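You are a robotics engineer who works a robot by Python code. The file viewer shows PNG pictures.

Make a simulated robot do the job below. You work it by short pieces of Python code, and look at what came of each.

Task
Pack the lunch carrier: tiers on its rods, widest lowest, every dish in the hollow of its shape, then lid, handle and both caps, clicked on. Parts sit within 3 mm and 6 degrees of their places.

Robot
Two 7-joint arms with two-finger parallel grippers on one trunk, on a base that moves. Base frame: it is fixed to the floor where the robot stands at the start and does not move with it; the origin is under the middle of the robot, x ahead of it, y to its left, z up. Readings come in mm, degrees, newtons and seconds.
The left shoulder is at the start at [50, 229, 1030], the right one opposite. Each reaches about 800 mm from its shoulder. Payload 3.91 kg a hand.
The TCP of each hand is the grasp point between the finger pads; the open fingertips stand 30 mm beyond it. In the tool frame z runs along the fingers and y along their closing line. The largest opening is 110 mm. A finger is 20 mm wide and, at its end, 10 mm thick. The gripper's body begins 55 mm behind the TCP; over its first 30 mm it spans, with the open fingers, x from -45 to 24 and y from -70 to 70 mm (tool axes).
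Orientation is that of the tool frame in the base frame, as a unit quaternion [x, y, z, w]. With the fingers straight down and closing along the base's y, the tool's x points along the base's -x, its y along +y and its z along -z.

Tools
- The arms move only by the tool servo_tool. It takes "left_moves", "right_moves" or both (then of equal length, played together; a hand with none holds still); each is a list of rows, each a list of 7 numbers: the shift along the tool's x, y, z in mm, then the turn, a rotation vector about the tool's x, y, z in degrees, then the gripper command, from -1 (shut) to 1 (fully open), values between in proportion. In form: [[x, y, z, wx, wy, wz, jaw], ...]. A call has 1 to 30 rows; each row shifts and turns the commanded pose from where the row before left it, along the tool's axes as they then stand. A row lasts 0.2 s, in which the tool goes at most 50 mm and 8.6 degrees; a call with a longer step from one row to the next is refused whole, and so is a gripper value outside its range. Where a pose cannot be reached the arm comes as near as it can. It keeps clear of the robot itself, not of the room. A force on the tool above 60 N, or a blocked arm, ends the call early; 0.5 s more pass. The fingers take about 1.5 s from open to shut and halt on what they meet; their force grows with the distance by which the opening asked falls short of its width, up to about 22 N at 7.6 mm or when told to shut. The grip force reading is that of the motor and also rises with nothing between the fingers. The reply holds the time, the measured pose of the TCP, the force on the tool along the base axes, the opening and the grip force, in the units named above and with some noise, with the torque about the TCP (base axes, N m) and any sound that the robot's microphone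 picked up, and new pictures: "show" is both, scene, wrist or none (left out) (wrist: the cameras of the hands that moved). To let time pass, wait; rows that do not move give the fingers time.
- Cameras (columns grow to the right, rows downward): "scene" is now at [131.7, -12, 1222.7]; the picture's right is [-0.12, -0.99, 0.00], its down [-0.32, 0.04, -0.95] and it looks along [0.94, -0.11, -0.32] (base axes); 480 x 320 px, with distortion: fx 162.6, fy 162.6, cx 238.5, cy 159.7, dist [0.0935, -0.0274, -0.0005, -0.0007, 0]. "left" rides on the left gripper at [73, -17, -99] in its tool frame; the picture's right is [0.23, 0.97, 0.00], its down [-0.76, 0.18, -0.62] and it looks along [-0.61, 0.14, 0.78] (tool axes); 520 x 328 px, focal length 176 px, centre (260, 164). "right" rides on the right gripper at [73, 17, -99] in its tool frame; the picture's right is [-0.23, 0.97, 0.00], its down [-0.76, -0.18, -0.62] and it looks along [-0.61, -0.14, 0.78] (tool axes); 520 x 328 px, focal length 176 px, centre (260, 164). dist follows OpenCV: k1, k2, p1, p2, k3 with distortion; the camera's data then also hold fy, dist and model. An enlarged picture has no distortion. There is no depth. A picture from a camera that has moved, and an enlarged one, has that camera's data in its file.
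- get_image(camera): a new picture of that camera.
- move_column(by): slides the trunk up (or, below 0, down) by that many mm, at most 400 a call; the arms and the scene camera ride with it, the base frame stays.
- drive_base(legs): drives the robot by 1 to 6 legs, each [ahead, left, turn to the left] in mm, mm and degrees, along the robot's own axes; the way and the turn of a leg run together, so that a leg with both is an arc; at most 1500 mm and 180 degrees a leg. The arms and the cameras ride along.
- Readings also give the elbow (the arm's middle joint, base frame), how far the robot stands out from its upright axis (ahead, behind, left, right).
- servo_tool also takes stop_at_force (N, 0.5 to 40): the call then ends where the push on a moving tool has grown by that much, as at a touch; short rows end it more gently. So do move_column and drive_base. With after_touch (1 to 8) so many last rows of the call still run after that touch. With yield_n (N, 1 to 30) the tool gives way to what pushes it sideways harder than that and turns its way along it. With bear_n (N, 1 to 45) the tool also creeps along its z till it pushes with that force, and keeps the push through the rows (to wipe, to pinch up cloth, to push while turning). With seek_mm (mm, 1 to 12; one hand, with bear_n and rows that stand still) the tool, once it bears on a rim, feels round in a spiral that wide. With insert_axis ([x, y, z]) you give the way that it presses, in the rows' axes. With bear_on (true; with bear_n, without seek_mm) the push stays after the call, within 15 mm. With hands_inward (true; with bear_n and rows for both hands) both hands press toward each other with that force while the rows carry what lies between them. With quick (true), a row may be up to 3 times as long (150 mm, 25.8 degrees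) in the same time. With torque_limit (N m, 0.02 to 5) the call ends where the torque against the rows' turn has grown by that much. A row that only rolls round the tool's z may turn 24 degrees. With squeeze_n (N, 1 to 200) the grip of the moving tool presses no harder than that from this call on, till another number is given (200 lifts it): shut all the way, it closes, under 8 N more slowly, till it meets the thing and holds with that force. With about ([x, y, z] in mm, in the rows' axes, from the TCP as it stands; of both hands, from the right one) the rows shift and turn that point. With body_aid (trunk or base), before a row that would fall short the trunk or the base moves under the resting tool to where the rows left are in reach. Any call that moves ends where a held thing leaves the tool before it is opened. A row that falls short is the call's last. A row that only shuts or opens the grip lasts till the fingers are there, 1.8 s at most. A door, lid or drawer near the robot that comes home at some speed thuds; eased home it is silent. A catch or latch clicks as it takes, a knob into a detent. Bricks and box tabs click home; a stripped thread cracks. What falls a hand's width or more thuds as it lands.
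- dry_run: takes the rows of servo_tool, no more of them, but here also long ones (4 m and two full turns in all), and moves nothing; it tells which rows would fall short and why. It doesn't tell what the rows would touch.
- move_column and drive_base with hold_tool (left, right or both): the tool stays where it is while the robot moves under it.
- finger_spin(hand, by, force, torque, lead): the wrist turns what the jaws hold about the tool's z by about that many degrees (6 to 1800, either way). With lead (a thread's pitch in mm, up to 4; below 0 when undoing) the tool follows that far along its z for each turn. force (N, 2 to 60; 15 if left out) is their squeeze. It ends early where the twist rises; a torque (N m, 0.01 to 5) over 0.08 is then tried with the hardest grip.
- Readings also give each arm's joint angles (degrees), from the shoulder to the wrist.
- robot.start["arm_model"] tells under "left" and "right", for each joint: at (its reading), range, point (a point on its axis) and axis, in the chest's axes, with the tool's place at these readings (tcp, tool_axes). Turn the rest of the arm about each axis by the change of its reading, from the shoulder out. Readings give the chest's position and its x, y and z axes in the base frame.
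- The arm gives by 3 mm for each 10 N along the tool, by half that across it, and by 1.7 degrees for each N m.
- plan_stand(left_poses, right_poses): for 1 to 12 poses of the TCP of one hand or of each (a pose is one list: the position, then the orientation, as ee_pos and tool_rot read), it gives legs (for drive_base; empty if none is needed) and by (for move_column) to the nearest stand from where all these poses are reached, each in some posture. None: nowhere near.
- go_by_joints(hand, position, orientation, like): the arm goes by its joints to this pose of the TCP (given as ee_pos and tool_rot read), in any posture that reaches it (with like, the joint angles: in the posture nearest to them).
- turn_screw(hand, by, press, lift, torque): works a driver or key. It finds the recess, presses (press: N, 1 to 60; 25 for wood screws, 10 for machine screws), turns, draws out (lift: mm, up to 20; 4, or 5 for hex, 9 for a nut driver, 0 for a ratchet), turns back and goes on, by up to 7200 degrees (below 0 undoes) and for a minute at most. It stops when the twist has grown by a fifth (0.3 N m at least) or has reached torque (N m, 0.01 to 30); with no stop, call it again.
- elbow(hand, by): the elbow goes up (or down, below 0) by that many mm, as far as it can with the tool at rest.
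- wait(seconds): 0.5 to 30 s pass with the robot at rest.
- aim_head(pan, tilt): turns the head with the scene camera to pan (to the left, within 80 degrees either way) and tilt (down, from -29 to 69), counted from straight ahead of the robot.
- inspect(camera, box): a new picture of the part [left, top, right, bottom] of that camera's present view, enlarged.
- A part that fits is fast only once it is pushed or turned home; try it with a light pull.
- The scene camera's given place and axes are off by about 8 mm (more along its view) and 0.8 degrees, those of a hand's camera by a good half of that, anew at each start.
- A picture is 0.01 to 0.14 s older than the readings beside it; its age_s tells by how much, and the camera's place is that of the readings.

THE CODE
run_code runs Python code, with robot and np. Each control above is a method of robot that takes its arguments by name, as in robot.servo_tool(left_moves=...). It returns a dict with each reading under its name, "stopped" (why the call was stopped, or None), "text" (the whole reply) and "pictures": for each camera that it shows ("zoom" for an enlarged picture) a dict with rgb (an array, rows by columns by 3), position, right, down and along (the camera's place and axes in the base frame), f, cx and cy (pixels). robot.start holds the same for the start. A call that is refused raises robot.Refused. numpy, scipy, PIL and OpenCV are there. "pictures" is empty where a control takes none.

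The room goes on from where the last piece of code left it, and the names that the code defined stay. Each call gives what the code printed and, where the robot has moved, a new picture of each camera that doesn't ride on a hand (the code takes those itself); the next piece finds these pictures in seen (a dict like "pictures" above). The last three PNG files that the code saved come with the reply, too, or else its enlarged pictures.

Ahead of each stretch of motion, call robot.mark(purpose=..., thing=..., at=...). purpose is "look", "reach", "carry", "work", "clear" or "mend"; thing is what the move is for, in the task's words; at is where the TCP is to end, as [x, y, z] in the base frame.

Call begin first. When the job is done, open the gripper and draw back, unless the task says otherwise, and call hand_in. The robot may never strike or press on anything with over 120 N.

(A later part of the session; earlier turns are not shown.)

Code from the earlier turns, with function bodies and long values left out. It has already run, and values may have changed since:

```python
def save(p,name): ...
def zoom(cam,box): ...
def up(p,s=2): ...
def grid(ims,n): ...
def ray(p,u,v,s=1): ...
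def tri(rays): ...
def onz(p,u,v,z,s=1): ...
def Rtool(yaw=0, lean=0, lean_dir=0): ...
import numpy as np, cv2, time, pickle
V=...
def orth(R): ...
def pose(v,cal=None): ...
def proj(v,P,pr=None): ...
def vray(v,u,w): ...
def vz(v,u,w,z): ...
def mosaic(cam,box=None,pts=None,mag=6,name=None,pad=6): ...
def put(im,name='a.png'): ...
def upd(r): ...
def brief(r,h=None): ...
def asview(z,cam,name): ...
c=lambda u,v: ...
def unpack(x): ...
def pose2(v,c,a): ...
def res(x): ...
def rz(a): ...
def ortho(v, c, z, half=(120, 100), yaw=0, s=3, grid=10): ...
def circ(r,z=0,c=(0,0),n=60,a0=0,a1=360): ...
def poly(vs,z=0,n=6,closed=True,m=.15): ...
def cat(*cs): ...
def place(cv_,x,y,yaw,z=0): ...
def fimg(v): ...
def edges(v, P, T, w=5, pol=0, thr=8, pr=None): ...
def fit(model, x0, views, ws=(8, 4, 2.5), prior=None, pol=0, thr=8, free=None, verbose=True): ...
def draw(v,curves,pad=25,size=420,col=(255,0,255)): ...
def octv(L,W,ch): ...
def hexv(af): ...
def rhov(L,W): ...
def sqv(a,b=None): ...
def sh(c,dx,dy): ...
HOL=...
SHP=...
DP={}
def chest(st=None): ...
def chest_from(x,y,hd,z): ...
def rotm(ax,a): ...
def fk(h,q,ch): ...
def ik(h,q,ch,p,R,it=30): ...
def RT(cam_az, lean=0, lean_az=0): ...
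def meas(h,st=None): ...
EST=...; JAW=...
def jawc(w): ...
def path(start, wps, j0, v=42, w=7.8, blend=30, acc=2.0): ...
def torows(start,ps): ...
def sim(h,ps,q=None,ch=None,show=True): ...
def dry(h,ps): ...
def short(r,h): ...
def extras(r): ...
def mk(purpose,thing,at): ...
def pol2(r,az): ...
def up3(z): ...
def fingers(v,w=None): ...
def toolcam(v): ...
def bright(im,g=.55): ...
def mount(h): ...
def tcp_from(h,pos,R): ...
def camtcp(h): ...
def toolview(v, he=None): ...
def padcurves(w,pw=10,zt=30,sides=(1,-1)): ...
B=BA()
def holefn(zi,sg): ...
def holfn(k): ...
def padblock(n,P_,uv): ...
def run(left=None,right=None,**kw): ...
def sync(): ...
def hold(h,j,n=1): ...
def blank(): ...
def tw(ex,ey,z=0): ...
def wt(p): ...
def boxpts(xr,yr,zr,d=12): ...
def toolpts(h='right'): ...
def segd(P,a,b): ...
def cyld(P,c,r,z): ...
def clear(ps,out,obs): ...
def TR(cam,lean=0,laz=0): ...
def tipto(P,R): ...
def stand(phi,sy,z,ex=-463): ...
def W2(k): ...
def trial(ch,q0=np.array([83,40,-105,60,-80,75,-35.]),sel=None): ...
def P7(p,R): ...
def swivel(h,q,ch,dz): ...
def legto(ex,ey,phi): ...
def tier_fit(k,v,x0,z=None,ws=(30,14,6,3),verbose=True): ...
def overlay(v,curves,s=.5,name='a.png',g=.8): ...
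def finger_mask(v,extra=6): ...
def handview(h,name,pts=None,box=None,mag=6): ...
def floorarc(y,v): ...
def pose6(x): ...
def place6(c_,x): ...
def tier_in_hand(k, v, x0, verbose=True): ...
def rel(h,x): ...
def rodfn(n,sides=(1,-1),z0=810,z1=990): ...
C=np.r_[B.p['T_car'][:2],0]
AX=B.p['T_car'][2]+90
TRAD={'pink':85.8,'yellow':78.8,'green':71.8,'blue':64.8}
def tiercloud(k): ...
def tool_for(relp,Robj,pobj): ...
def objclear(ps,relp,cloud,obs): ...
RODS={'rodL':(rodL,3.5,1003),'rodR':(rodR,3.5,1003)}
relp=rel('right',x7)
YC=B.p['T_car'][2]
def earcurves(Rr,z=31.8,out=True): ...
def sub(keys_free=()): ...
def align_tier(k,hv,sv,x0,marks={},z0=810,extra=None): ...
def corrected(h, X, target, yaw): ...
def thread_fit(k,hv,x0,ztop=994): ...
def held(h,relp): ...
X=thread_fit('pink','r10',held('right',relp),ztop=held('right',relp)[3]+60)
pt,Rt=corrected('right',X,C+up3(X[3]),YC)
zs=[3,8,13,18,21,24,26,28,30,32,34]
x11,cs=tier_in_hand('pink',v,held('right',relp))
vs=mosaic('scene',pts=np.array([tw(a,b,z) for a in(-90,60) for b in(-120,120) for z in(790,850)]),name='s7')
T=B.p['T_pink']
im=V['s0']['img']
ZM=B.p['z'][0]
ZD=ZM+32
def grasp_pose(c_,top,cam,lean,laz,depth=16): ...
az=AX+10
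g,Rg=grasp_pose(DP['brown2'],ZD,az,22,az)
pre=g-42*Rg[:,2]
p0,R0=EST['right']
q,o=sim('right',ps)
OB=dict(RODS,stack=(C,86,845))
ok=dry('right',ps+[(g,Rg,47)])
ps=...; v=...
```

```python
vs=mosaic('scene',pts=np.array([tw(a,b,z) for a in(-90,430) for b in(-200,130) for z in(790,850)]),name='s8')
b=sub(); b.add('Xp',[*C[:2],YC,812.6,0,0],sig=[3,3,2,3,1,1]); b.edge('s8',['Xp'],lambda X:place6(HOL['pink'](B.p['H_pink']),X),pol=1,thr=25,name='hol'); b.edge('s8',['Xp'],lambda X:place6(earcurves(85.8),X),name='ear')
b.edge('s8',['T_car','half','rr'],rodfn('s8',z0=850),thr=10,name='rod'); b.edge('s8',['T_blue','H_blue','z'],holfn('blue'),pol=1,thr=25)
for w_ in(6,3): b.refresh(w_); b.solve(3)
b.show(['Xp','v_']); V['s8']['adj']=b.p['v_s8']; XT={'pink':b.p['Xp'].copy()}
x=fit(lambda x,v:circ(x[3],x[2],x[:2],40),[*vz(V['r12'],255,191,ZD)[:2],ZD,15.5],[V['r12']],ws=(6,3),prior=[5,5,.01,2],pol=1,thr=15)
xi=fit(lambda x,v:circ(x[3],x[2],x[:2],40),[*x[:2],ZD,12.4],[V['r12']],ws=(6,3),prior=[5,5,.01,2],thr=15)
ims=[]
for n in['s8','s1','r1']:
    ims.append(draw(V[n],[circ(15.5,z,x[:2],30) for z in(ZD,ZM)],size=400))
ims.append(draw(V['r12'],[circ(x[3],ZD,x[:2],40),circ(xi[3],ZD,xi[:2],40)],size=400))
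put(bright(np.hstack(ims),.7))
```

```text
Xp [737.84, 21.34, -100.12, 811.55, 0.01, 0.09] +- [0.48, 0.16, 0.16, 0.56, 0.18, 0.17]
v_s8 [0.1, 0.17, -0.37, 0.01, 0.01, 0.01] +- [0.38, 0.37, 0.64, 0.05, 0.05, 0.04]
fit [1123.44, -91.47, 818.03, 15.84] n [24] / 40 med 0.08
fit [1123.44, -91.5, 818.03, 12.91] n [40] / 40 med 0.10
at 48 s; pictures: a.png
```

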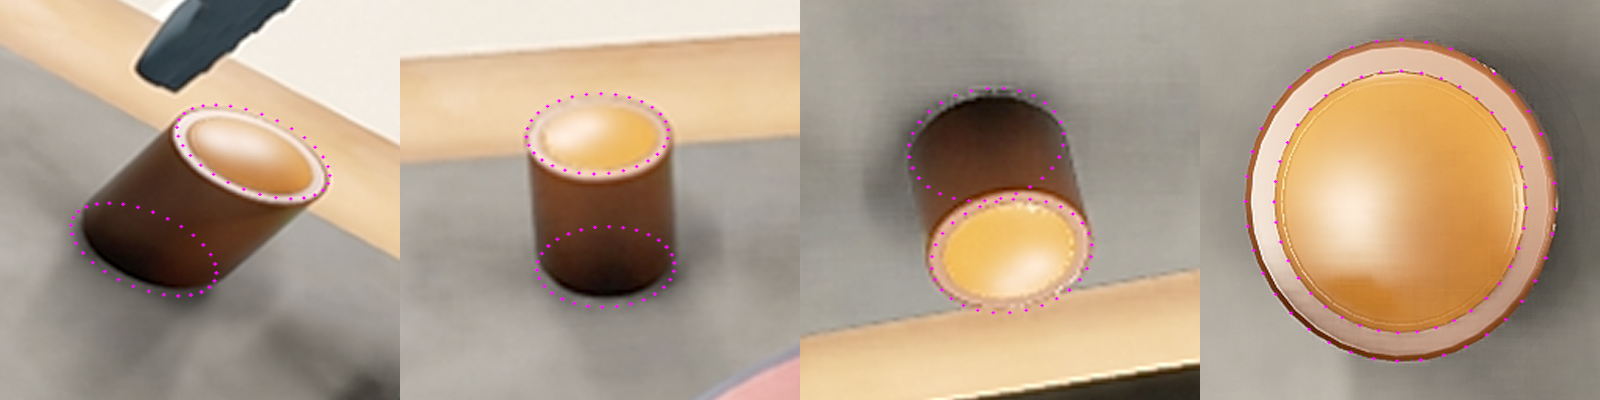

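```python
def nearbottom(n,c_,r_,z,span=65):
    d=pose(V[n])[0][:2]-c_; az=np.degrees(np.arctan2(d[1],d[0])); return circ(r_,z,c_,14,az-span,az+span)
def sides(n,c_,r_,z0,z1):
    d=np.r_[c_,0]-pose(V[n])[0]*[1,1,0]; d/=np.linalg.norm(d); e=np.array([-d[1],d[0],0])
    return cat(*[poly([np.r_[c_,z0]+t*r_*e,np.r_[c_,z1]+t*r_*e],closed=False,n=6) for t in(1,-1)])
b=sub(); b.add('dz',[817,788.3]); b.add('dr',[15.8,12.8]); b.add('rred',[26.7,23.7])
for n in['s8','s1','r1','l1','s0']: b.add('v_'+n,V[n]['adj'],sig=[.2,.2,.2,.01,.01,.01])
for k,x0,vv,rk in[('brown2',[1122.5,-91.5],['r12','s8','s1','r1'],'dr'),('brown1',DP['brown1'][:2],['s1','l1','r1','s0'],'dr'),('red1',DP['red1'][:2],['s1','l1','r1'],'rred'),('red2',DP['red2'][:2],['s1','l1'],'rred')]:
    b.add(k,x0)
    for n in vv:
        b.edge(n,[k,rk,'dz'],lambda c_,r_,z:circ(r_[1],z[0],c_,30),pol=(-.2,-1,.4),thr=6,name=k+'in')
        if n=='r12': b.edge(n,[k,rk,'dz'],lambda c_,r_,z:circ(r_[0],z[0]-.7,c_,30),pol=1,thr=15,name=k+'out')
        elif n!='l1':
            b.edge(n,[k,rk,'dz'],(lambda n:lambda c_,r_,z:sides(n,c_,r_[0],z[1],z[0]))(n),thr=12,name=k+'side')
            b.edge(n,[k,rk,'dz'],(lambda n:lambda c_,r_,z:nearbottom(n,c_,r_[0],z[1]))(n),pol=1,thr=12,name=k+'bot')
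for w_ in(4,3,2): b.refresh(w_); b.solve(3)
b.show(['dz','dr','rred','brown','red','v_r12']); b.resid()
for k in['brown1','brown2','red1','red2']: DP[k][:2]=b.p[k]
V['r12']['adj']=b.p['v_r12']
ims=[draw(V[n],[circ(b.p['dr'][0],z,b.p['brown2'],30) for z in b.p['dz']]+[circ(b.p['dr'][1],b.p['dz'][0],b.p['brown2'],30)],size=380) for n in['s8','s1','r1']]
ims.append(draw(V['s1'],[circ(b.p['rred'][0],z,b.p['red1'],30) for z in b.p['dz']]+[circ(b.p['rred'][1],b.p['dz'][0],b.p['red1'],30)],size=380))
put(bright(np.hstack(ims),.7))
```

```text
dz [817.52, 788.4] +- [0.29, 0.32]
dr [15.85, 12.45] +- [0.06, 0.04]
rred [26.7, 25.3] +- [0.11, 0.07]
brown2 [1123.14, -91.63] +- [0.45, 0.19]
v_r12 [-0.38, 0.1, -1.92, -0.0, 0.0, 0.0] +- [0.47, 0.25, 0.63, 0.04, 0.04, 0.04]
brown1 [672.98, 212.4] +- [0.18, 0.15]
red1 [727.13, 331.82] +- [0.21, 0.21]
red2 [729.39, 411.88] +- [0.22, 0.26]
{'r12:brown2in': (28, 0.36), 'r12:brown2out': (19, 0.32), 's8:brown2in': (11, 1.01), 's8:brown2side': (12, 0.03), 's8:brown2bot': (14, 0.41), 's1:brown2in': (17, 2.15), 's1:brown2side': (12, 0.16), 's1:brown2bot': (14, 0.39), 'r1:brown2in': (30, 0.19), 'r1:brown2side': (12, 0.12), 'r1:brown2bot': (14, 0.68), 's1:brown1in': (22, 0.55), 's1:brown1side': (12, 0.18), 's1:brown1bot': (6, 1.55), 'l1:brown1in': (26, 0.13), 'r1:brown1in': (20, 0.4), 'r1:brown1side': (6, 0.77), 'r1:brown1bot': (1, 0.3), 's0:brown1in': (30, 0.87), 's0:brown1side': (12, 0.16), 's0:brown1bot': (12, 1.17), 's1:red1in': (29, 0.5), 's1:red1side': (10, 0.4), 's1:red1bot': (10, 0.41), 'l1:red1in': (15, 0.64), 'r1:red1in': (16, 0.39), 'r1:red1side': (3, 0.88), 'r1:red1bot': (3, 0.61), 's1:red2in': (29, 0.57), 's1:red2side': (10, 0.28), 's1:red2bot': (12, 0.51), 'l1:red2in': (26, 0.51)}
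at 48 s; pictures: a.png
```

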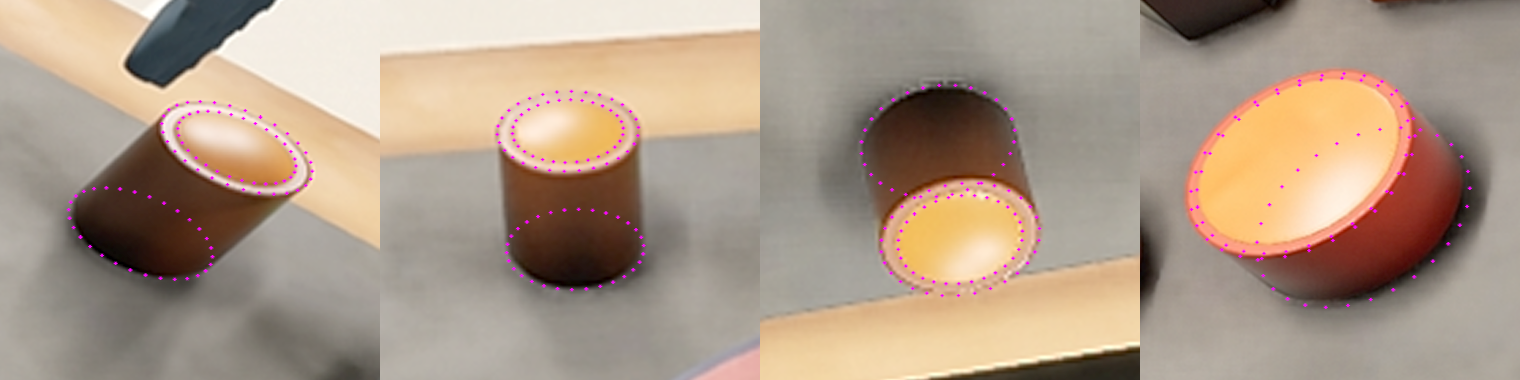

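```python
ZD=817.4
DSZ={'brown':[15.85],'red':[26.7],'obl':[75.6,31.6,7.0],'hex':[37.4],'cube':[31.6],'rho':[51,31.5]}
def inset(s_,p,d):
    if s_ in('brown','red'): return [p[0]-d]
    if s_=='obl': return [p[0]-2*d,p[1]-2*d,p[2]-d*.586]
    if s_ in('hex','cube'): return [p[0]-2*d]
    a,b_=p[0]/2,p[1]/2; r_=a*b_/np.hypot(a,b_); return [p[0]*(1-d/r_),p[1]*(1-d/r_)]
def dishcurves(s_,x,sz=None,ins=2.95):
    sz=DSZ[s_] if sz is None else sz
    o=SHP[s_](sz); i=SHP[s_](inset(s_,sz,ins))
    return [(*place6((o[0]+up3(-.7),o[1]),x),0),(*place6(i,x),0)]
def dish_fit(s_,v,x0,zs=.7,ws=(10,5,2.5),tilt=.3,yaw=5,verbose=True):
    return fit(lambda x,v:dishcurves(s_,x),x0,[v],ws=ws,thr=10,prior=[5,5,yaw if s_ not in('red','brown') else .001,zs/3,tilt/3,tilt/3],verbose=verbose)
def dishview(h,name,x,s_):
    r_=max(DSZ[s_][0]/2,20) if s_ not in('red',) else 30
    return handview(h,name,pts=np.vstack([circ(r_+6,x[3]+dz,x[:2])[0] for dz in(0,-30)]))
V['r12'].pop('adj'); xd=dish_fit('brown',V['r12'],[1123.4,-91.5,0,ZD+.7,0,0])
g,Rg=grasp_pose(xd,xd[3],az,22,az,13.5); print(g)
mk('reach','small round dish',g)
r=run(right=path(EST['right'],[(g,Rg,45)],47,v=22))
v=dishview('right','r13',xd,'brown'); xd2=dish_fit('brown',v,xd); print(rel('right',xd2)[0])
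if np.linalg.norm(xd2[:2]-xd[:2])<3:
    mk('work','grip the small round dish',g); r=run(right=hold('right',0),squeeze_n=15)
    v=dishview('right','r14',xd2,'brown'); xd3=dish_fit('brown',v,np.r_[xd2]); relp=rel('right',xd3); print(relp[0])
    overlay(v,dishcurves('brown',xd3),s=1)
```

```text
fit [1123.0, -90.96, 0.0, 814.56, 0.0, 0.0] n [57] / 60 med 0.58
[1114.49  -90.95  828.88]
right t=49.0 p=[1110.9, -88.8, 830.0] F=[0.5, -0.2, 0.2] M=[0.02, -0.01, -0.03] w=44.7 g=0.0 q=[81, 60, -114, 35, -75, 48, 26]
   tcp [1111.6  -90.5  830.2] off [-2.8  0.4  1.3] [ 0.18 -0.07  0.42]
fit [1122.2, -91.52, -0.0, 814.59, -0.0, 0.0] n [54] / 60 med 0.89
[ 3.93  1.12 18.41]
 extra: {'left_mean force': [-0.28, -0.05, -0.02], 'right_mean force': [0.05, 0.17, 0.12]}
right t=50.0 p=[1110.9, -88.9, 830.2] F=[-0.6, -0.3, 0.3] M=[0.01, 0.0, 0.04] w=31.0 g=13.5 q=[81, 60, -114, 35, -75, 48, 26]
   tcp [1111.7  -90.5  830.4] off [ 0.  -0.   0.2] [-0.01 -0.02  0.  ]
fit [1122.3, -90.24, -0.0, 816.47, 0.0, 0.01] n [37] / 60 med 0.78
[ 4.61 -0.18 16.87]
at 50 s; pictures: scene, a.png
```

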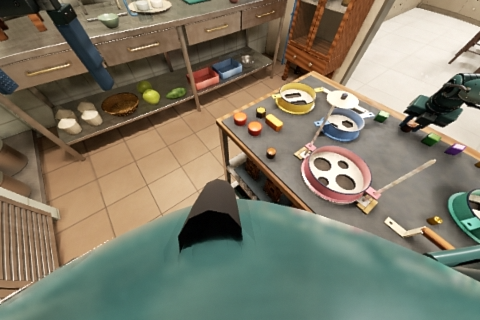

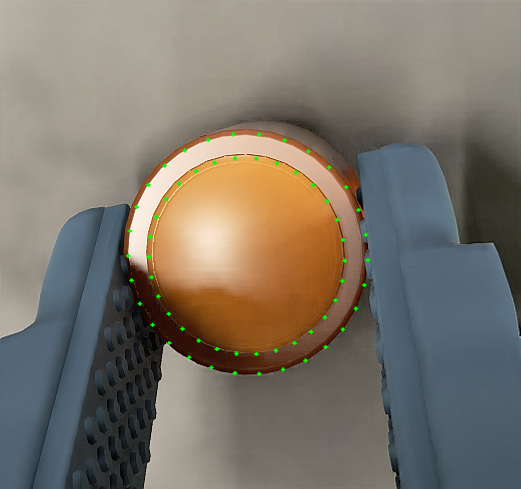

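```python
ims=[]
for n,c_ in[('r12',(1123.44,-91.5)),('r13',(1122.4,-91.5)),('r14',(1122.3,-90.3))]:
    xo=fit(lambda x,v:circ(x[2],ZD-.7,x[:2],60),[*c_,15.9],[V[n]],ws=(5,2),pol=(-1,1,1.5),thr=6)
    xi=fit(lambda x,v:circ(x[2],ZD,x[:2],60),[*xo[:2],12.9],[V[n]],ws=(5,2),pol=(0.2,.6,1),thr=6)
    ims.append(ortho(V[n],xi,ZD,(20,20),0,12,grid=0))
put(bright(np.hstack(ims),.8))
```

```text
fit [1123.41, -91.37, 15.99] n [60] / 60 med 0.10
fit [1123.42, -91.45, 12.96] n [60] / 60 med 0.11
fit [1122.82, -92.0, 16.07] n [59] / 60 med 0.20
fit [1122.92, -92.11, 12.97] n [60] / 60 med 0.17
fit [1122.74, -90.23, 16.06] n [33] / 60 med 0.10
fit [1122.88, -90.36, 12.92] n [43] / 60 med 0.22
at 50 s; pictures: a.png
```

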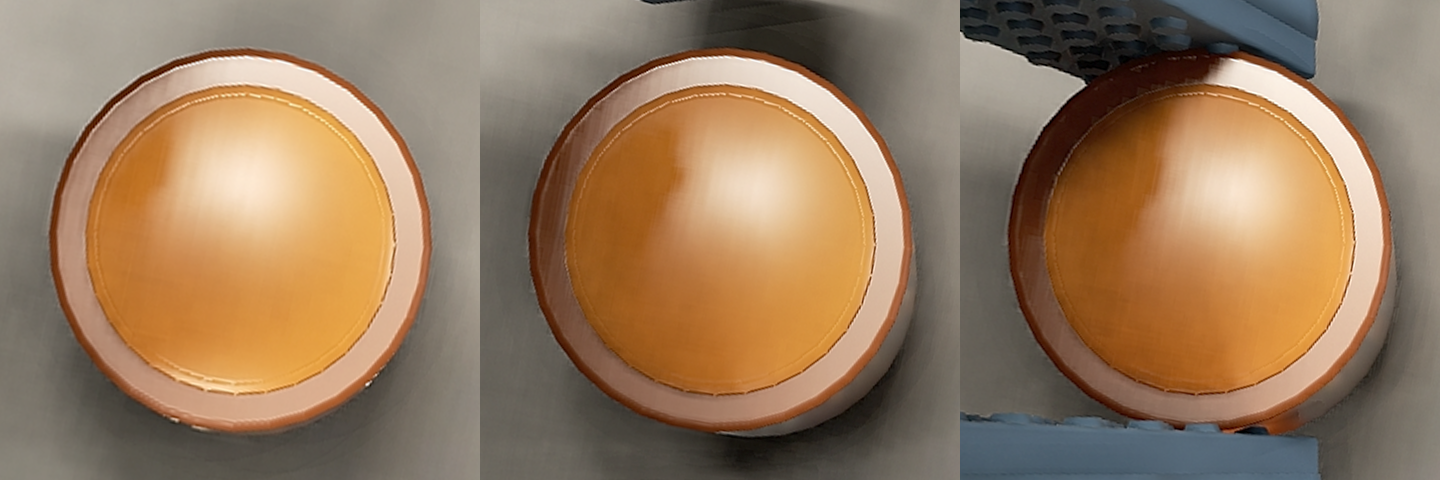

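```python
DSZ['brown']=[16.0]
xd3=np.array([1122.8,-90.3,0,ZD,0,0]); relp=rel('right',xd3); print(relp[0])
v=V['s6']; st=v['state']; _,_,pts,axs=fk('right',st['right_joint angles'],chest(st)); print(pts[3],pts[5],pts[4])
cs=[]
a,b_=pts[4],pts[5]; d=(b_-a)/np.linalg.norm(b_-a); e1=np.cross(d,[0,0,1]); e1/=np.linalg.norm(e1); e2=np.cross(e1,d)
for s_ in(60,100,140):
    for rad in(30,45): cs.append((np.array([b_-s_*d+rad*(np.cos(u)*e1+np.sin(u)*e2) for u in np.linspace(0,6.28,30)]),0))
cs.append((np.array([tw(0,-104,z) for z in range(1003,1100,10)]),0))
overlay(v,cs,s=1.5)
for laz in(0,-15,15):
    Robj=rz(AX+laz-az); pt,Rt=tool_for(relp,Robj,tw(50,0,812-10+31))
    ps=path(EST['right'],[(EST['right'][0]+[-25,0,70],EST['right'][1],0),(pt+[20,0,65],Rt,0),(pt+up3(30),Rt,0),(pt,Rt,0)],0); q,o=sim('right',ps); print(laz,clear(ps,o,OB))
```

```text
[ 5.42 -0.12 16.19]
[ 746.79 -262.93 1155.09] [ 737.02   19.31 1051.87] [ 757.05 -171.92 1119.97]
 sim right 13 rows err 0.0 margin 16 [  99.   73. -127.  126. -126.   76.  121.] elbow [ 755. -241. 1152.]
0 fore/rodR 8@12, tool/rodR 25@9, tool/rodL 26@10
 sim right 13 rows err 0.0 margin 20 [  99.   69. -126.  123. -120.   80.  135.] elbow [ 763. -219. 1155.]
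-15 tool/rodL 7@10, fore/rodR 18@12, fore/rodL 33@12
 sim right 13 rows err 0.0 margin 14 [  99.   78. -128.  128. -131.   71.  106.] elbow [ 745. -266. 1148.]
15 fore/rodR -2@12, tool/rodR 8@10, tool/stack 35@12
at 50 s; pictures: a.png
```

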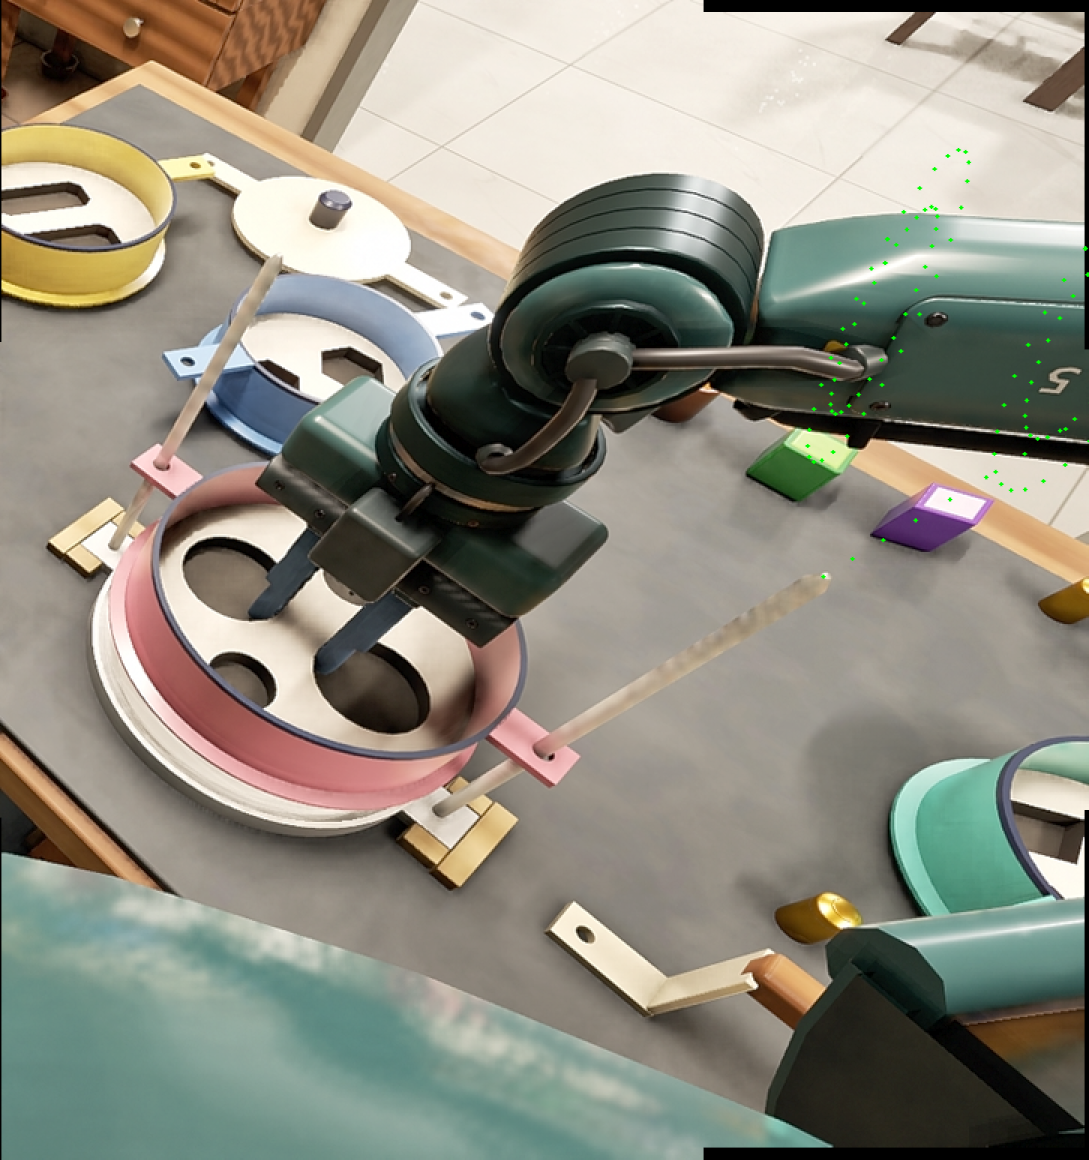

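```python
def hollow_xy(k,X,loc): return place6((np.array([[loc[0],loc[1],0.]]),np.zeros((1,3))),X)[0][0]
Xp=XT['pink']; hp=hollow_xy('pink',Xp,(0,50)); print(wt(hp))
Robj=rz(AX-3-az); pt,Rt=tool_for(relp,Robj,hp+up3(36))
p0,R0=EST['right']
ps=path(EST['right'],[(p0+[-20,0,70],R0,0),(pt+[15,0,55],Rt,0),(pt,Rt,0)],0); q,o=sim('right',ps); print(clear(ps,o,OB))
print([np.round(wt(p+R@relp[0])).astype(int).tolist() for p,R,_ in ps])
mk('carry','small round dish into its hollow',pt-up3(15))
r=run(right=ps)
v=handview('right','r15',pts=circ(70,812,C[:2])[0])
xd=held('right',relp); print(xd)
overlay(v,[place6(HOL['pink'](B.p['H_pink']),Xp),place6(circ(16),xd),place6(circ(12.95),xd)],s=1)
```

```text
[ 50.49   0.59 811.47]
 sim right 13 rows err 0.0 margin 17 [ 101.   73. -126.  126. -123.   78.  123.] elbow [ 755. -242. 1156.]
fore/rodR 19@12, tool/rodL 22@10, tool/rodR 27@9
[[395, -43, 831], [386, -44, 863], [364, -43, 886], [327, -37, 890], [288, -31, 892], [250, -25, 894], [211, -19, 895], [172, -13, 897], [133, -7, 899], [94, -1, 901], [65, 2, 890], [54, 1, 861], [50, 1, 847]]
right t=53.0 p=[777.6, 17.0, 859.1] F=[0.1, -0.6, -0.9] M=[0.0, -0.02, -0.02] w=31.0 g=13.2 q=[97, 74, -122, 126, -124, 79, 122]
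   tcp [779.2  15.9 858.8] off [ 3.   1.1 -1.6] [-0.13  0.03  0.01]
[790.05  13.62 -12.99 845.86  -0.13   0.03]
at 53 s; pictures: scene, a.png
```

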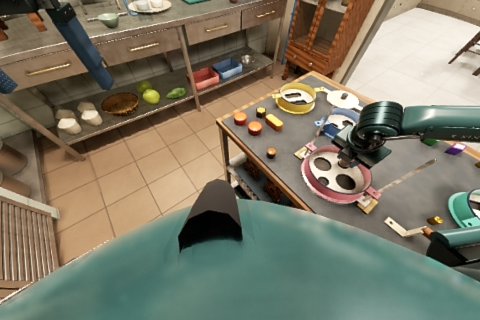

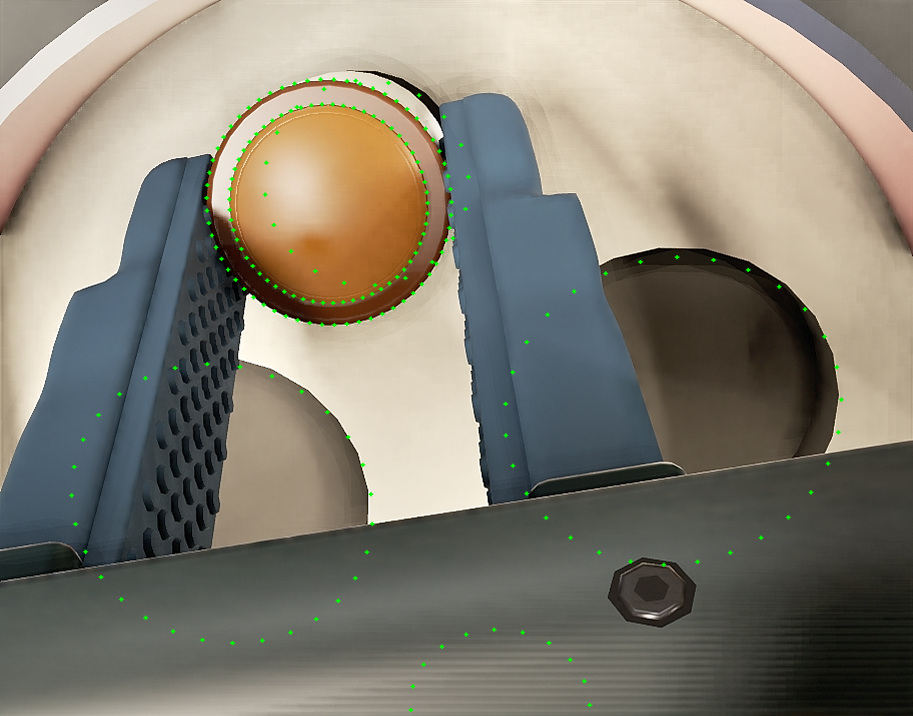

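```python
def dense(k,p):
    if k=='pink': return cat(circ(p[2],0,(p[0],0),72),circ(p[2],0,(-p[0],0),72),circ(p[3],0,(0,p[1]),48),circ(p[3],0,(0,-p[1]),48))
    if k=='yellow': return cat(*[sh(poly(octv(p[1],p[2],p[3]),n=[8,4,26,4]),0,s*p[0]) for s in(1,-1)])
    if k=='green': return cat(*[sh(poly(sqv(p[2]),m=.15,n=12),s*p[0],0) for s in(1,-1)],*[sh(poly(rhov(p[3],p[4]),n=12,m=.1),0,s*p[1]) for s in(1,-1)])
    return cat(*[sh(poly(hexv(p[1]),n=10,m=.1),s*p[0],0) for s in(1,-1)])
def mask_obj(v,P_,extra=3):
    m=np.zeros(v['img'].shape[:2],np.uint8); cv2.fillConvexPoly(m,cv2.convexHull(proj(v,P_).astype(np.int32)),1)
    v['mask']=v.get('mask',np.zeros(m.shape,bool))|(cv2.dilate(m,np.ones((2*extra+1,)*2,np.uint8))>0)
def dishpts(s_,x,h=30.5):
    o=circ(DSZ[s_][0],n=40)[0] if s_ in('red','brown') else np.c_[np.array({'obl':octv,'hex':hexv,'cube':sqv,'rho':rhov}[s_](*DSZ[s_])),np.zeros({'obl':8,'hex':6,'cube':4,'rho':4}[s_])]
    P_=np.vstack([o,o-up3(h)]); return place6((P_,P_),x)[0]
def tier_local(k,v,X0,ws=(20,8,3),pri=(3,3,.3,1.,.1,.1)):
    def m(x,v): return [(*place6(dense(k,B.p['H_'+k]),x),1)]
    x=fit(m,X0,[v],ws=ws,thr=20,prior=np.array(pri)/3)
    return x
mask_obj(v,dishpts('brown',xd))
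Xl=tier_local('pink',v,Xp); hl=hollow_xy('pink',Xl,(0,50)); print('dish-hollow',xd[[0,1,3]]-hl,xd[4:]-Xl[4:])
overlay(v,[place6(dense('pink',B.p['H_pink']),Xl),place6(circ(82.85,31.8,n=120),Xl),place6(circ(85.8,31.8,n=120),Xl)],s=1)
```

```text
fit [739.5, 21.44, -100.1, 811.53, 0.01, 0.09] n [33] / 240 med 0.17
dish-hollow [ 1.32  0.95 34.4 ] [-0.14 -0.06]
at 53 s; pictures: a.png
```

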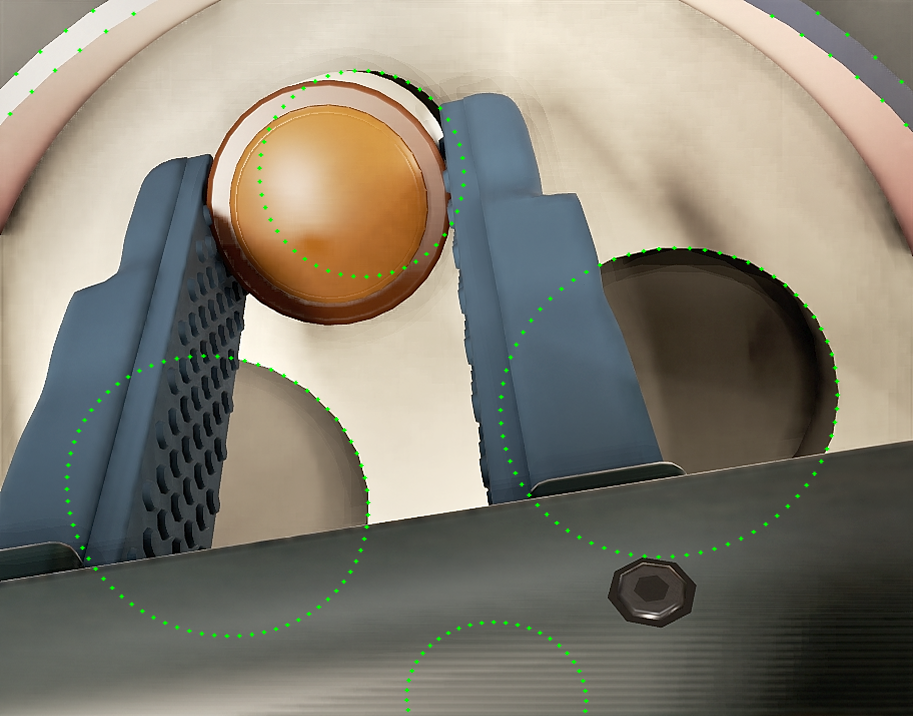

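```python
def where(h,k,s_,loc,name,X0,relp,show=True,yawoff=None):
    v=handview(h,name,pts=circ(TRAD[k]-14,X0[3],C[:2])[0]); xd=held(h,relp); mask_obj(v,dishpts(s_,xd))
    Xl=tier_local(k,v,X0); hl=hollow_xy(k,Xl,loc); d=xd[[0,1,3]]-hl; print('dish-hollow',d,'tilt',xd[4:]-Xl[4:],'yaw',(xd[2]-Xl[2]+180)%360-180)
    if show: overlay(v,[place6(dense(k,B.p['H_'+k]),Xl)]+dishcurves(s_,xd),s=.8)
    return v,xd,Xl,hl
pt,Rt=corrected('right',xd,hl+up3(33),xd[2])
r=run(right=[(pt-up3(z),Rt,0) for z in(0,.5,2,4,7,10,12,14,16)],stop_at_force=5)
v,xd,Xl,hl=where('right','pink','brown',(0,50),'r16',Xp,relp)
```

```text
STOPPED: stopped in row 9 (right hand): the force on the tool changed by as much as was asked; the commanded pose now lies on the row's line, as far along as the tool got
 extra: {'stopped in row 9 (right hand)': "the force on the tool changed by as much as was asked; the commanded pose now lies on the row's line, as far along as the tool got"}
right t=55.5 p=[777.2, 15.7, 844.9] F=[-0.4, -0.3, 1.0] M=[-0.02, 0.0, 0.02] w=31.0 g=12.9 q=[95, 73, -123, 125, -126, 78, 123]
   tcp [778.1  15.6 844.3] off [0.3 0.7 2.8] [-0.1   0.07 -0.05]
fit [739.64, 22.44, -100.13, 811.49, 0.01, 0.09] n [25] / 240 med 0.18
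dish-hollow [ 0.11 -0.35 19.87] tilt [-0.11 -0.02] yaw 87.09149631628804
at 56 s; pictures: scene, a.png
```

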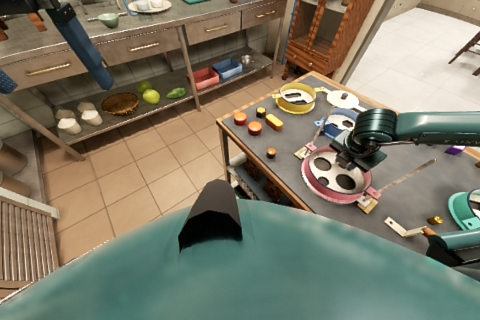

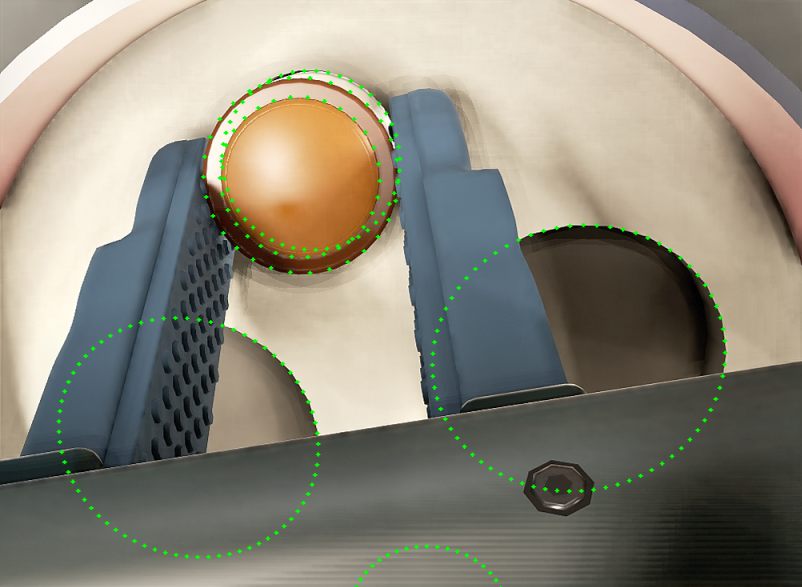

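```python
def extras(r):
    if r['stopped']: print(' STOPPED:',r['stopped'][:95])
    ex={k:v for k,v in r.items() if k not in robot.start and not k.startswith('stopped in') and 'mean force' not in k and 'joints allow' not in k}
    if ex: print(' extra:',ex)
az=AX+8
g,Rg=grasp_pose(DP['brown1'],ZD,az,0,0,16); pre=g+up3(38)
def mkpath():
    p0,R0=EST['right']
    return path(EST['right'],[(p0+up3(62),R0,42),(tw(-70,10,945),TR(0),48),(tw(-100,165,925),Rg,48),(pre,Rg,48)],41)
ps=mkpath(); q,o=sim('right',ps+[(g,Rg,48)]); print(clear(ps+[(g,Rg,48)],o,OB)); ok=dry('right',ps+[(g,Rg,48)])
print([int(wt(p+30*R[:,2])[2]) for p,R,_ in ps])
if ok:
    mk('clear','small round dish',EST['right'][0]); r=run(right=hold('right',41))
    mk('reach','second small round dish',g); r=run(right=mkpath())
    xd=np.r_[DP['brown1'][:2],0,ZD,0,0]; v=dishview('right','r17',xd,'brown')
    overlay(v,dishcurves('brown',xd),s=1)
```

```text
sim right 13 rows err 0.0 margin 10 [  90.   37. -113.  101.  -95.   67.  115.] elbow [ 764.  -49. 1139.]
tool/rodL 15@8, fore/rodR 16@0, fore/rodL 21@12
 dry: every row is in reach
[829, 861, 884, 896, 907, 912, 908, 903, 898, 881, 852, 839]
right t=56.0 p=[777.2, 15.6, 844.9] F=[0.0, 0.6, 0.6] M=[0.04, -0.02, -0.03] w=41.0 g=0.1 q=[95, 73, -123, 125, -126, 78, 123]
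   tcp [778.   15.5 844.3] off [-0.1 -0.1 -0. ] [-0.    0.   -0.01]
right t=58.9 p=[671.8, 212.4, 869.3] F=[-0.2, 0.1, 0.0] M=[0.01, 0.01, -0.01] w=48.1 g=0.0 q=[93, 39, -110, 103, -92, 72, 116]
   tcp [671.7 212.  868.7] off [-1.3 -0.4 -0.7] [ 0.12 -0.21 -0.27]
at 59 s; pictures: scene, a.png
```

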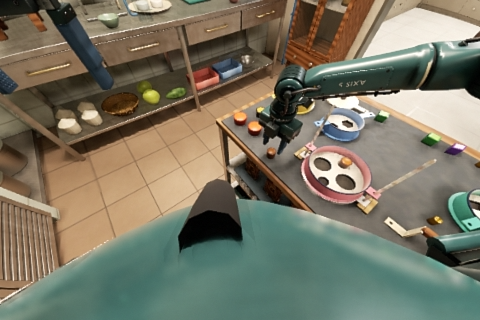

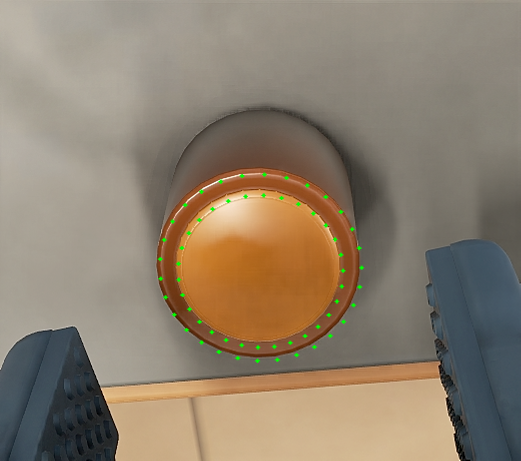

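```python
POLS={'brown':((-1,0,1),(0,-1,1)),'red':((-1,.5,.5),(0,-1,.5)),'obl':(0,(0,-1,0)),'hex':(0,(-1,-1,1)),'cube':(0,-1),'rho':(0,(0,-1,0))}
INS={'brown':3.05,'red':3.05,'obl':3,'hex':3,'cube':3,'rho':3}
def dishcurves(s_,x,sz=None,ins=None):
    sz=DSZ[s_] if sz is None else sz; ins=INS[s_] if ins is None else ins
    o=SHP[s_](sz); i=SHP[s_](inset(s_,sz,ins))
    return [(*place6((o[0]+up3(-.7),o[1]),x),POLS[s_][0]),(*place6(i,x),POLS[s_][1])]
def dish_fit(s_,v,x0,zs=.5,ws=(14,6,2.5),tilt=.1,yaw=5,verbose=True):
    x=fit(lambda x,v:dishcurves(s_,x),x0,[v],ws=ws[:-1],thr=5,prior=[5,5,yaw if s_ not in('red','brown') else .001,.01,.001,.001],verbose=False)
    return fit(lambda x,v:dishcurves(s_,x),x,[v],ws=(ws[-1],ws[-1]),thr=5,prior=[5,5,yaw if s_ not in('red','brown') else .001,zs/2,tilt/2,tilt/2],verbose=verbose)
def grab(h,s_,xd,gfun,w_open,label,tag,sq=15):
    g,Rg=gfun(xd); mk('reach',label,g)
    r=run(**{h:path(EST[h],[(g,Rg,w_open)],JAW[h],v=22)})
    v=dishview(h,tag+'a',xd,s_); x2=dish_fit(s_,v,xd); print('in hand frame',rel(h,x2)[0])
    if np.linalg.norm(x2[:2]-xd[:2])>3.5 or np.abs(r[h+'_ft_force']).max()>4:
        overlay(v,dishcurves(s_,x2),s=1); print('NOT CLOSING'); return None,None
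    mk('work','grip the '+label,g); r=run(**{h:hold(h,0)},squeeze_n=sq)
    v=dishview(h,tag+'b',x2,s_); p,R=EST[h]; x0=x2.copy(); d=R[:,1]*((p-x2[[0,1,3]])@R[:,1]); x0[:2]+=d[:2]
    x3=dish_fit(s_,v,x0); relp=rel(h,x3); print('in hand frame',relp[0]); overlay(v,dishcurves(s_,x3),s=.8); return x3,relp
xd=dish_fit('brown',v,xd)
xd3,relp=grab('right','brown',xd,lambda x:grasp_pose(x,x[3],az,0,0,16),46,'second small round dish','r18')
```

```text
fit [673.99, 212.53, 0.0, 817.31, 0.0, 0.0] n [60] / 60 med 0.29
right t=60.1 p=[673.1, 214.2, 832.9] F=[0.5, 0.2, -0.3] M=[-0.02, 0.01, -0.06] w=46.1 g=0.0 q=[89, 38, -111, 101, -96, 69, 116]
   tcp [671.9 214.2 831.5] off [-2.1  1.7  0.2] [ 0.07 -0.15  0.02]
fit [672.37, 214.04, 0.0, 817.31, -0.0, 0.01] n [36] / 60 med 0.35
in hand frame [ 0.42  0.19 14.23]
right t=61.5 p=[672.8, 214.4, 832.8] F=[0.2, -0.1, -0.2] M=[0.0, 0.01, -0.04] w=30.9 g=13.1 q=[91, 37, -113, 101, -94, 68, 115]
   tcp [672.8 212.8 833. ] off [ 0.9 -1.4  1.4] [-0.18  0.17  0.11]
fit [672.72, 213.06, 0.0, 817.34, -0.0, 0.01] n [19] / 60 med 0.32
in hand frame [-0.07 -0.3  15.65]
at 62 s; pictures: scene, a.png
```

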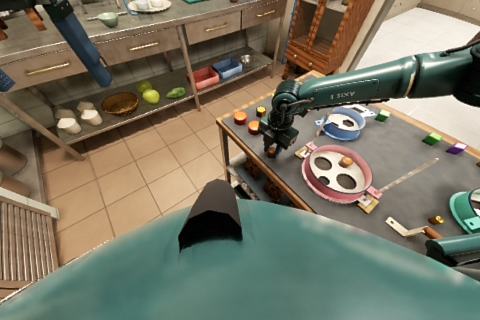

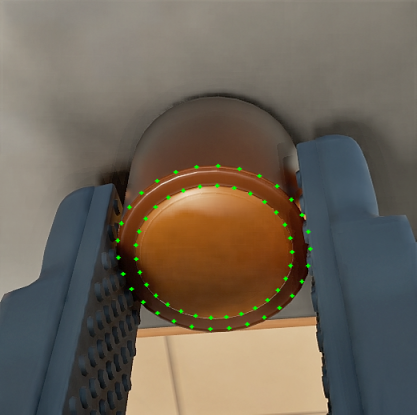

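```python
def finger_mask(v,extra=4,zmax=31):
    h=v['cam']; u=toolview(v); w=v['state'][h+'_grip_width']; m=np.zeros(v['img'].shape[:2],np.uint8)
    for s in(1,-1):
        P_=np.array([(x,s*(w/2+t),min(z,zmax)) for x in(-10.5,10.5) for z,t in[(31,0),(31,11),(15,16),(-55,22),(-55,0)]]); cv2.fillConvexPoly(m,cv2.convexHull(proj(u,P_).astype(np.int32)),1)
    P_=np.array([(x,y,z) for x in(-10,24) for y in(-66,66) for z in(-53,-62)]); cv2.fillConvexPoly(m,cv2.convexHull(proj(u,P_).astype(np.int32)),1)
    v['mask']=cv2.dilate(m,np.ones((2*extra+1,)*2,np.uint8))>0
def dish_fit(s_,v,x0,zs=2,ws=(14,6,2.5),tilt=.1,yaw=5,verbose=True):
    p,R=tcp_from(v['cam'],v['pos'],v['R']); finger_mask(v,2,(R.T@(np.array(x0)[[0,1,3]]-p))[2])
    x=fit(lambda x,v:dishcurves(s_,x),x0,[v],ws=ws[:-1],thr=5,prior=[5,5,yaw if s_ not in('red','brown') else .001,.01,.001,.001],verbose=False)
    x=fit(lambda x,v:dishcurves(s_,x),x,[v],ws=(ws[-1],ws[-1]),thr=5,prior=[5,5,yaw if s_ not in('red','brown') else .001,zs,tilt/2,tilt/2],verbose=verbose)
    finger_mask(v); return x
SHP['brown']=lambda p:circ(p[0],n=60); SHP['red']=lambda p:circ(p[0],n=80)
for n in['r17','r18a','r18b']:
    x=dish_fit('brown',V[n],xd3); p,R=tcp_from('right',V[n]['pos'],V[n]['R']); print(n,R.T@(x[[0,1,3]]-p))
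relp=rel('right',x); xd3=x
hp=hollow_xy('pink',Xp,(0,-50)); pt,Rt=tool_for(relp,rz(AX+0-az),hp+up3(34))
p0,R0=EST['right']
ps=path(EST['right'],[(p0+up3(105),R0,0),(tw(-85,20,940),Rt,0),(pt+up3(45),Rt,0),(pt,Rt,0)],0); q,o=sim('right',ps); print(clear(ps,o,OB))
print([np.round(wt(p+R@relp[0])).astype(int).tolist() for p,R,_ in ps]); dry('right',ps); blank()
```

```text
fit [673.97, 212.53, 0.0, 817.26, 0.0, 0.01] n [119] / 120 med 0.28
r17 [ 2.03 -0.52 51.42]
fit [672.02, 214.19, 0.0, 816.59, -0.0, 0.01] n [68] / 120 med 0.32
r18a [ 0.07  0.05 14.95]
fit [673.58, 212.72, 0.0, 819.16, -0.0, 0.01] n [49] / 120 med 0.25
r18b [ 0.79  0.   13.83]
 sim right 11 rows err 0.0 margin 9 [  98.   74. -120.  131. -103.   72.  117.] elbow [ 754. -246. 1148.]
tool/rodL 22@4, fore/rodR 26@10, fore/rodL 30@0
[[-96, 178, 833], [-96, 178, 865], [-96, 177, 903], [-95, 159, 923], [-92, 121, 925], [-89, 83, 925], [-86, 45, 926], [-74, 16, 916], [-54, 3, 890], [-50, 1, 859], [-50, 1, 846]]
 dry: every row is in reach
at 62 s; pictures: scene, a.png
```

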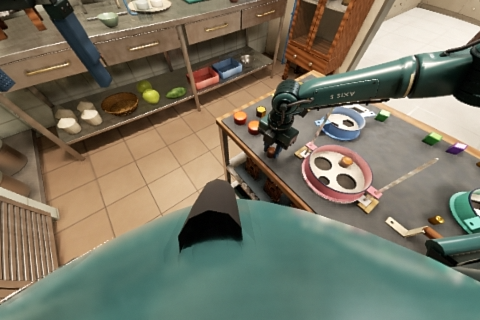

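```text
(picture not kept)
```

```python
relp=(np.array([.45,0,14.4]),relp[1]); pt,Rt=tool_for(relp,rz(AX+0-az),hp+up3(34))
ps=path(EST['right'],[(p0+up3(105),R0,0),(tw(-85,20,940),Rt,0),(pt+up3(45),Rt,0),(pt,Rt,0)],0)
mk('carry','second small round dish into its hollow',pt-up3(14)); r=run(right=ps)
v,xd,Xl,hl=where('right','pink','brown',(0,-50),'r19',Xp,relp)
put(bright(draw(v,[place6(circ(16,-.7,n=40),xd),place6(circ(16,-30,n=40),xd)],size=700,pad=40),.7),'b.png')
```

```text
right t=64.2 p=[690.7, 31.0, 858.6] F=[-0.5, -0.5, -0.6] M=[0.0, -0.02, -0.01] w=30.9 g=12.9 q=[94, 74, -118, 130, -104, 72, 116]
   tcp [690.2  29.3 858.4] off [ 2.  -0.9 -1.6] [0.15 0.13 0.03]
fit [738.05, 21.4, -100.14, 811.52, 0.03, 0.09] n [156] / 240 med 0.23
dish-hollow [ 1.72 -0.97 32.41] tilt [0.12 0.05] yaw 92.16687088094511
at 64 s; pictures: scene, a.png, b.png
```

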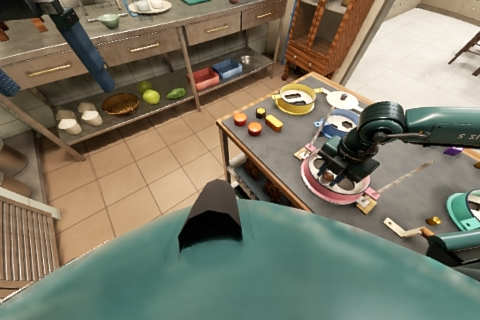

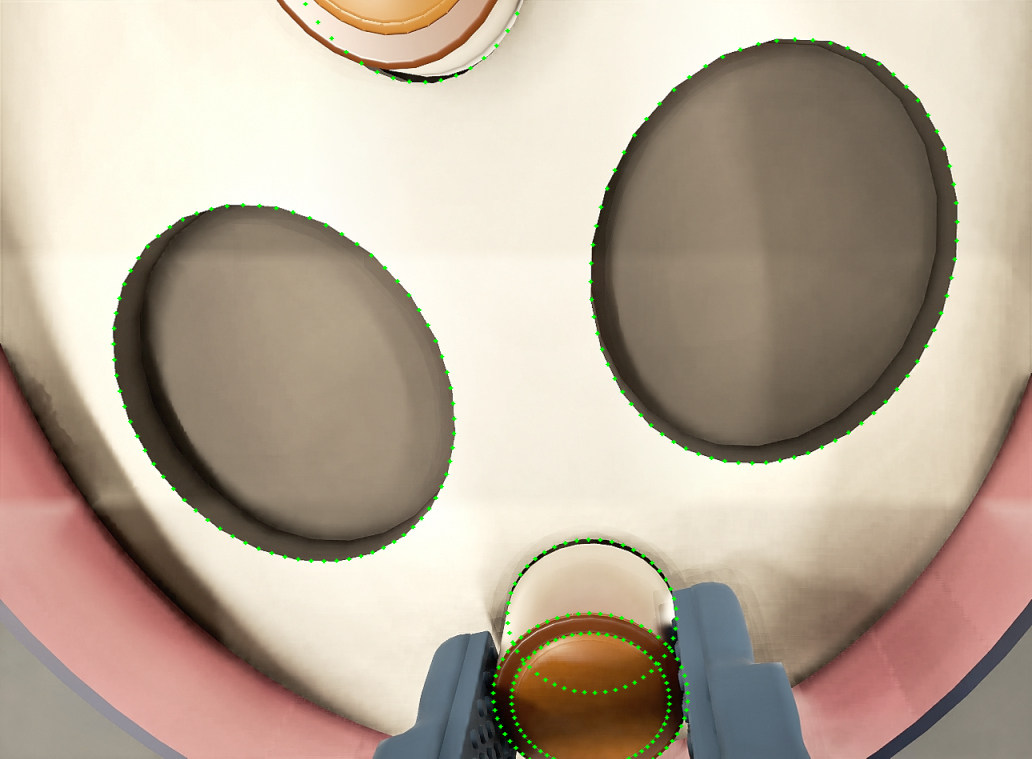

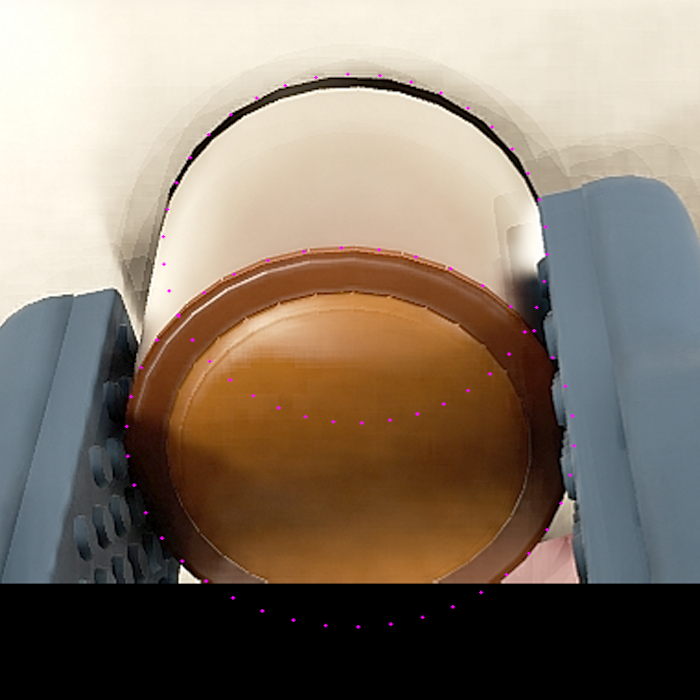

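```python
def insert(h,xd,hl,yaw=None,force=5):
    z0=min(xd[3]-hl[2],34)
    pt,Rt=corrected(h,xd,hl+up3(z0),xd[2] if yaw is None else yaw)
    zs=[z0,z0-.5]+[z for z in(31,29,26,23,21,19,17) if z<z0-1]
    return run(**{h:[(pt-up3(z0-z),Rt,0) for z in zs]},stop_at_force=force)
def where(h,k,s_,loc,name,X0,relp,show=True,s=.6):
    xd=held(h,relp)
    v=handview(h,name,pts=np.vstack([circ(TRAD[k]-14,X0[3],C[:2])[0],dishpts(s_,xd)])); mask_obj(v,dishpts(s_,xd))
    Xl=tier_local(k,v,X0); hl=hollow_xy(k,Xl,loc); d=xd[[0,1,3]]-hl; print('dish-hollow',d,'tilt',xd[4:]-Xl[4:],'yaw',(xd[2]-Xl[2]+180)%360-180)
    if show: overlay(v,[place6(dense(k,B.p['H_'+k]),Xl)]+dishcurves(s_,xd),s=s)
    return v,xd,Xl,hl
r=insert('right',xd,hl)
v,xd,Xl,hl=where('right','pink','brown',(0,-50),'r20',Xp,relp)
```

```text
STOPPED: stopped in row 9 (right hand): the force on the tool changed by as much as was asked; the comma
right t=66.7 p=[687.9, 31.5, 847.5] F=[0.1, -0.3, 0.0] M=[0.0, -0.02, -0.02] w=30.9 g=13.0 q=[93, 73, -120, 129, -106, 69, 118]
   tcp [687.7  31.4 846.5] off [-0.7  1.1  3.5] [ 0.1   0.13 -0.  ]
fit [738.24, 22.48, -100.11, 812.28, 0.03, 0.08] n [151] / 240 med 0.22
dish-hollow [-0.95  0.09 19.73] tilt [0.08 0.05] yaw 92.13139757028421
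at 67 s; pictures: scene, a.png
```

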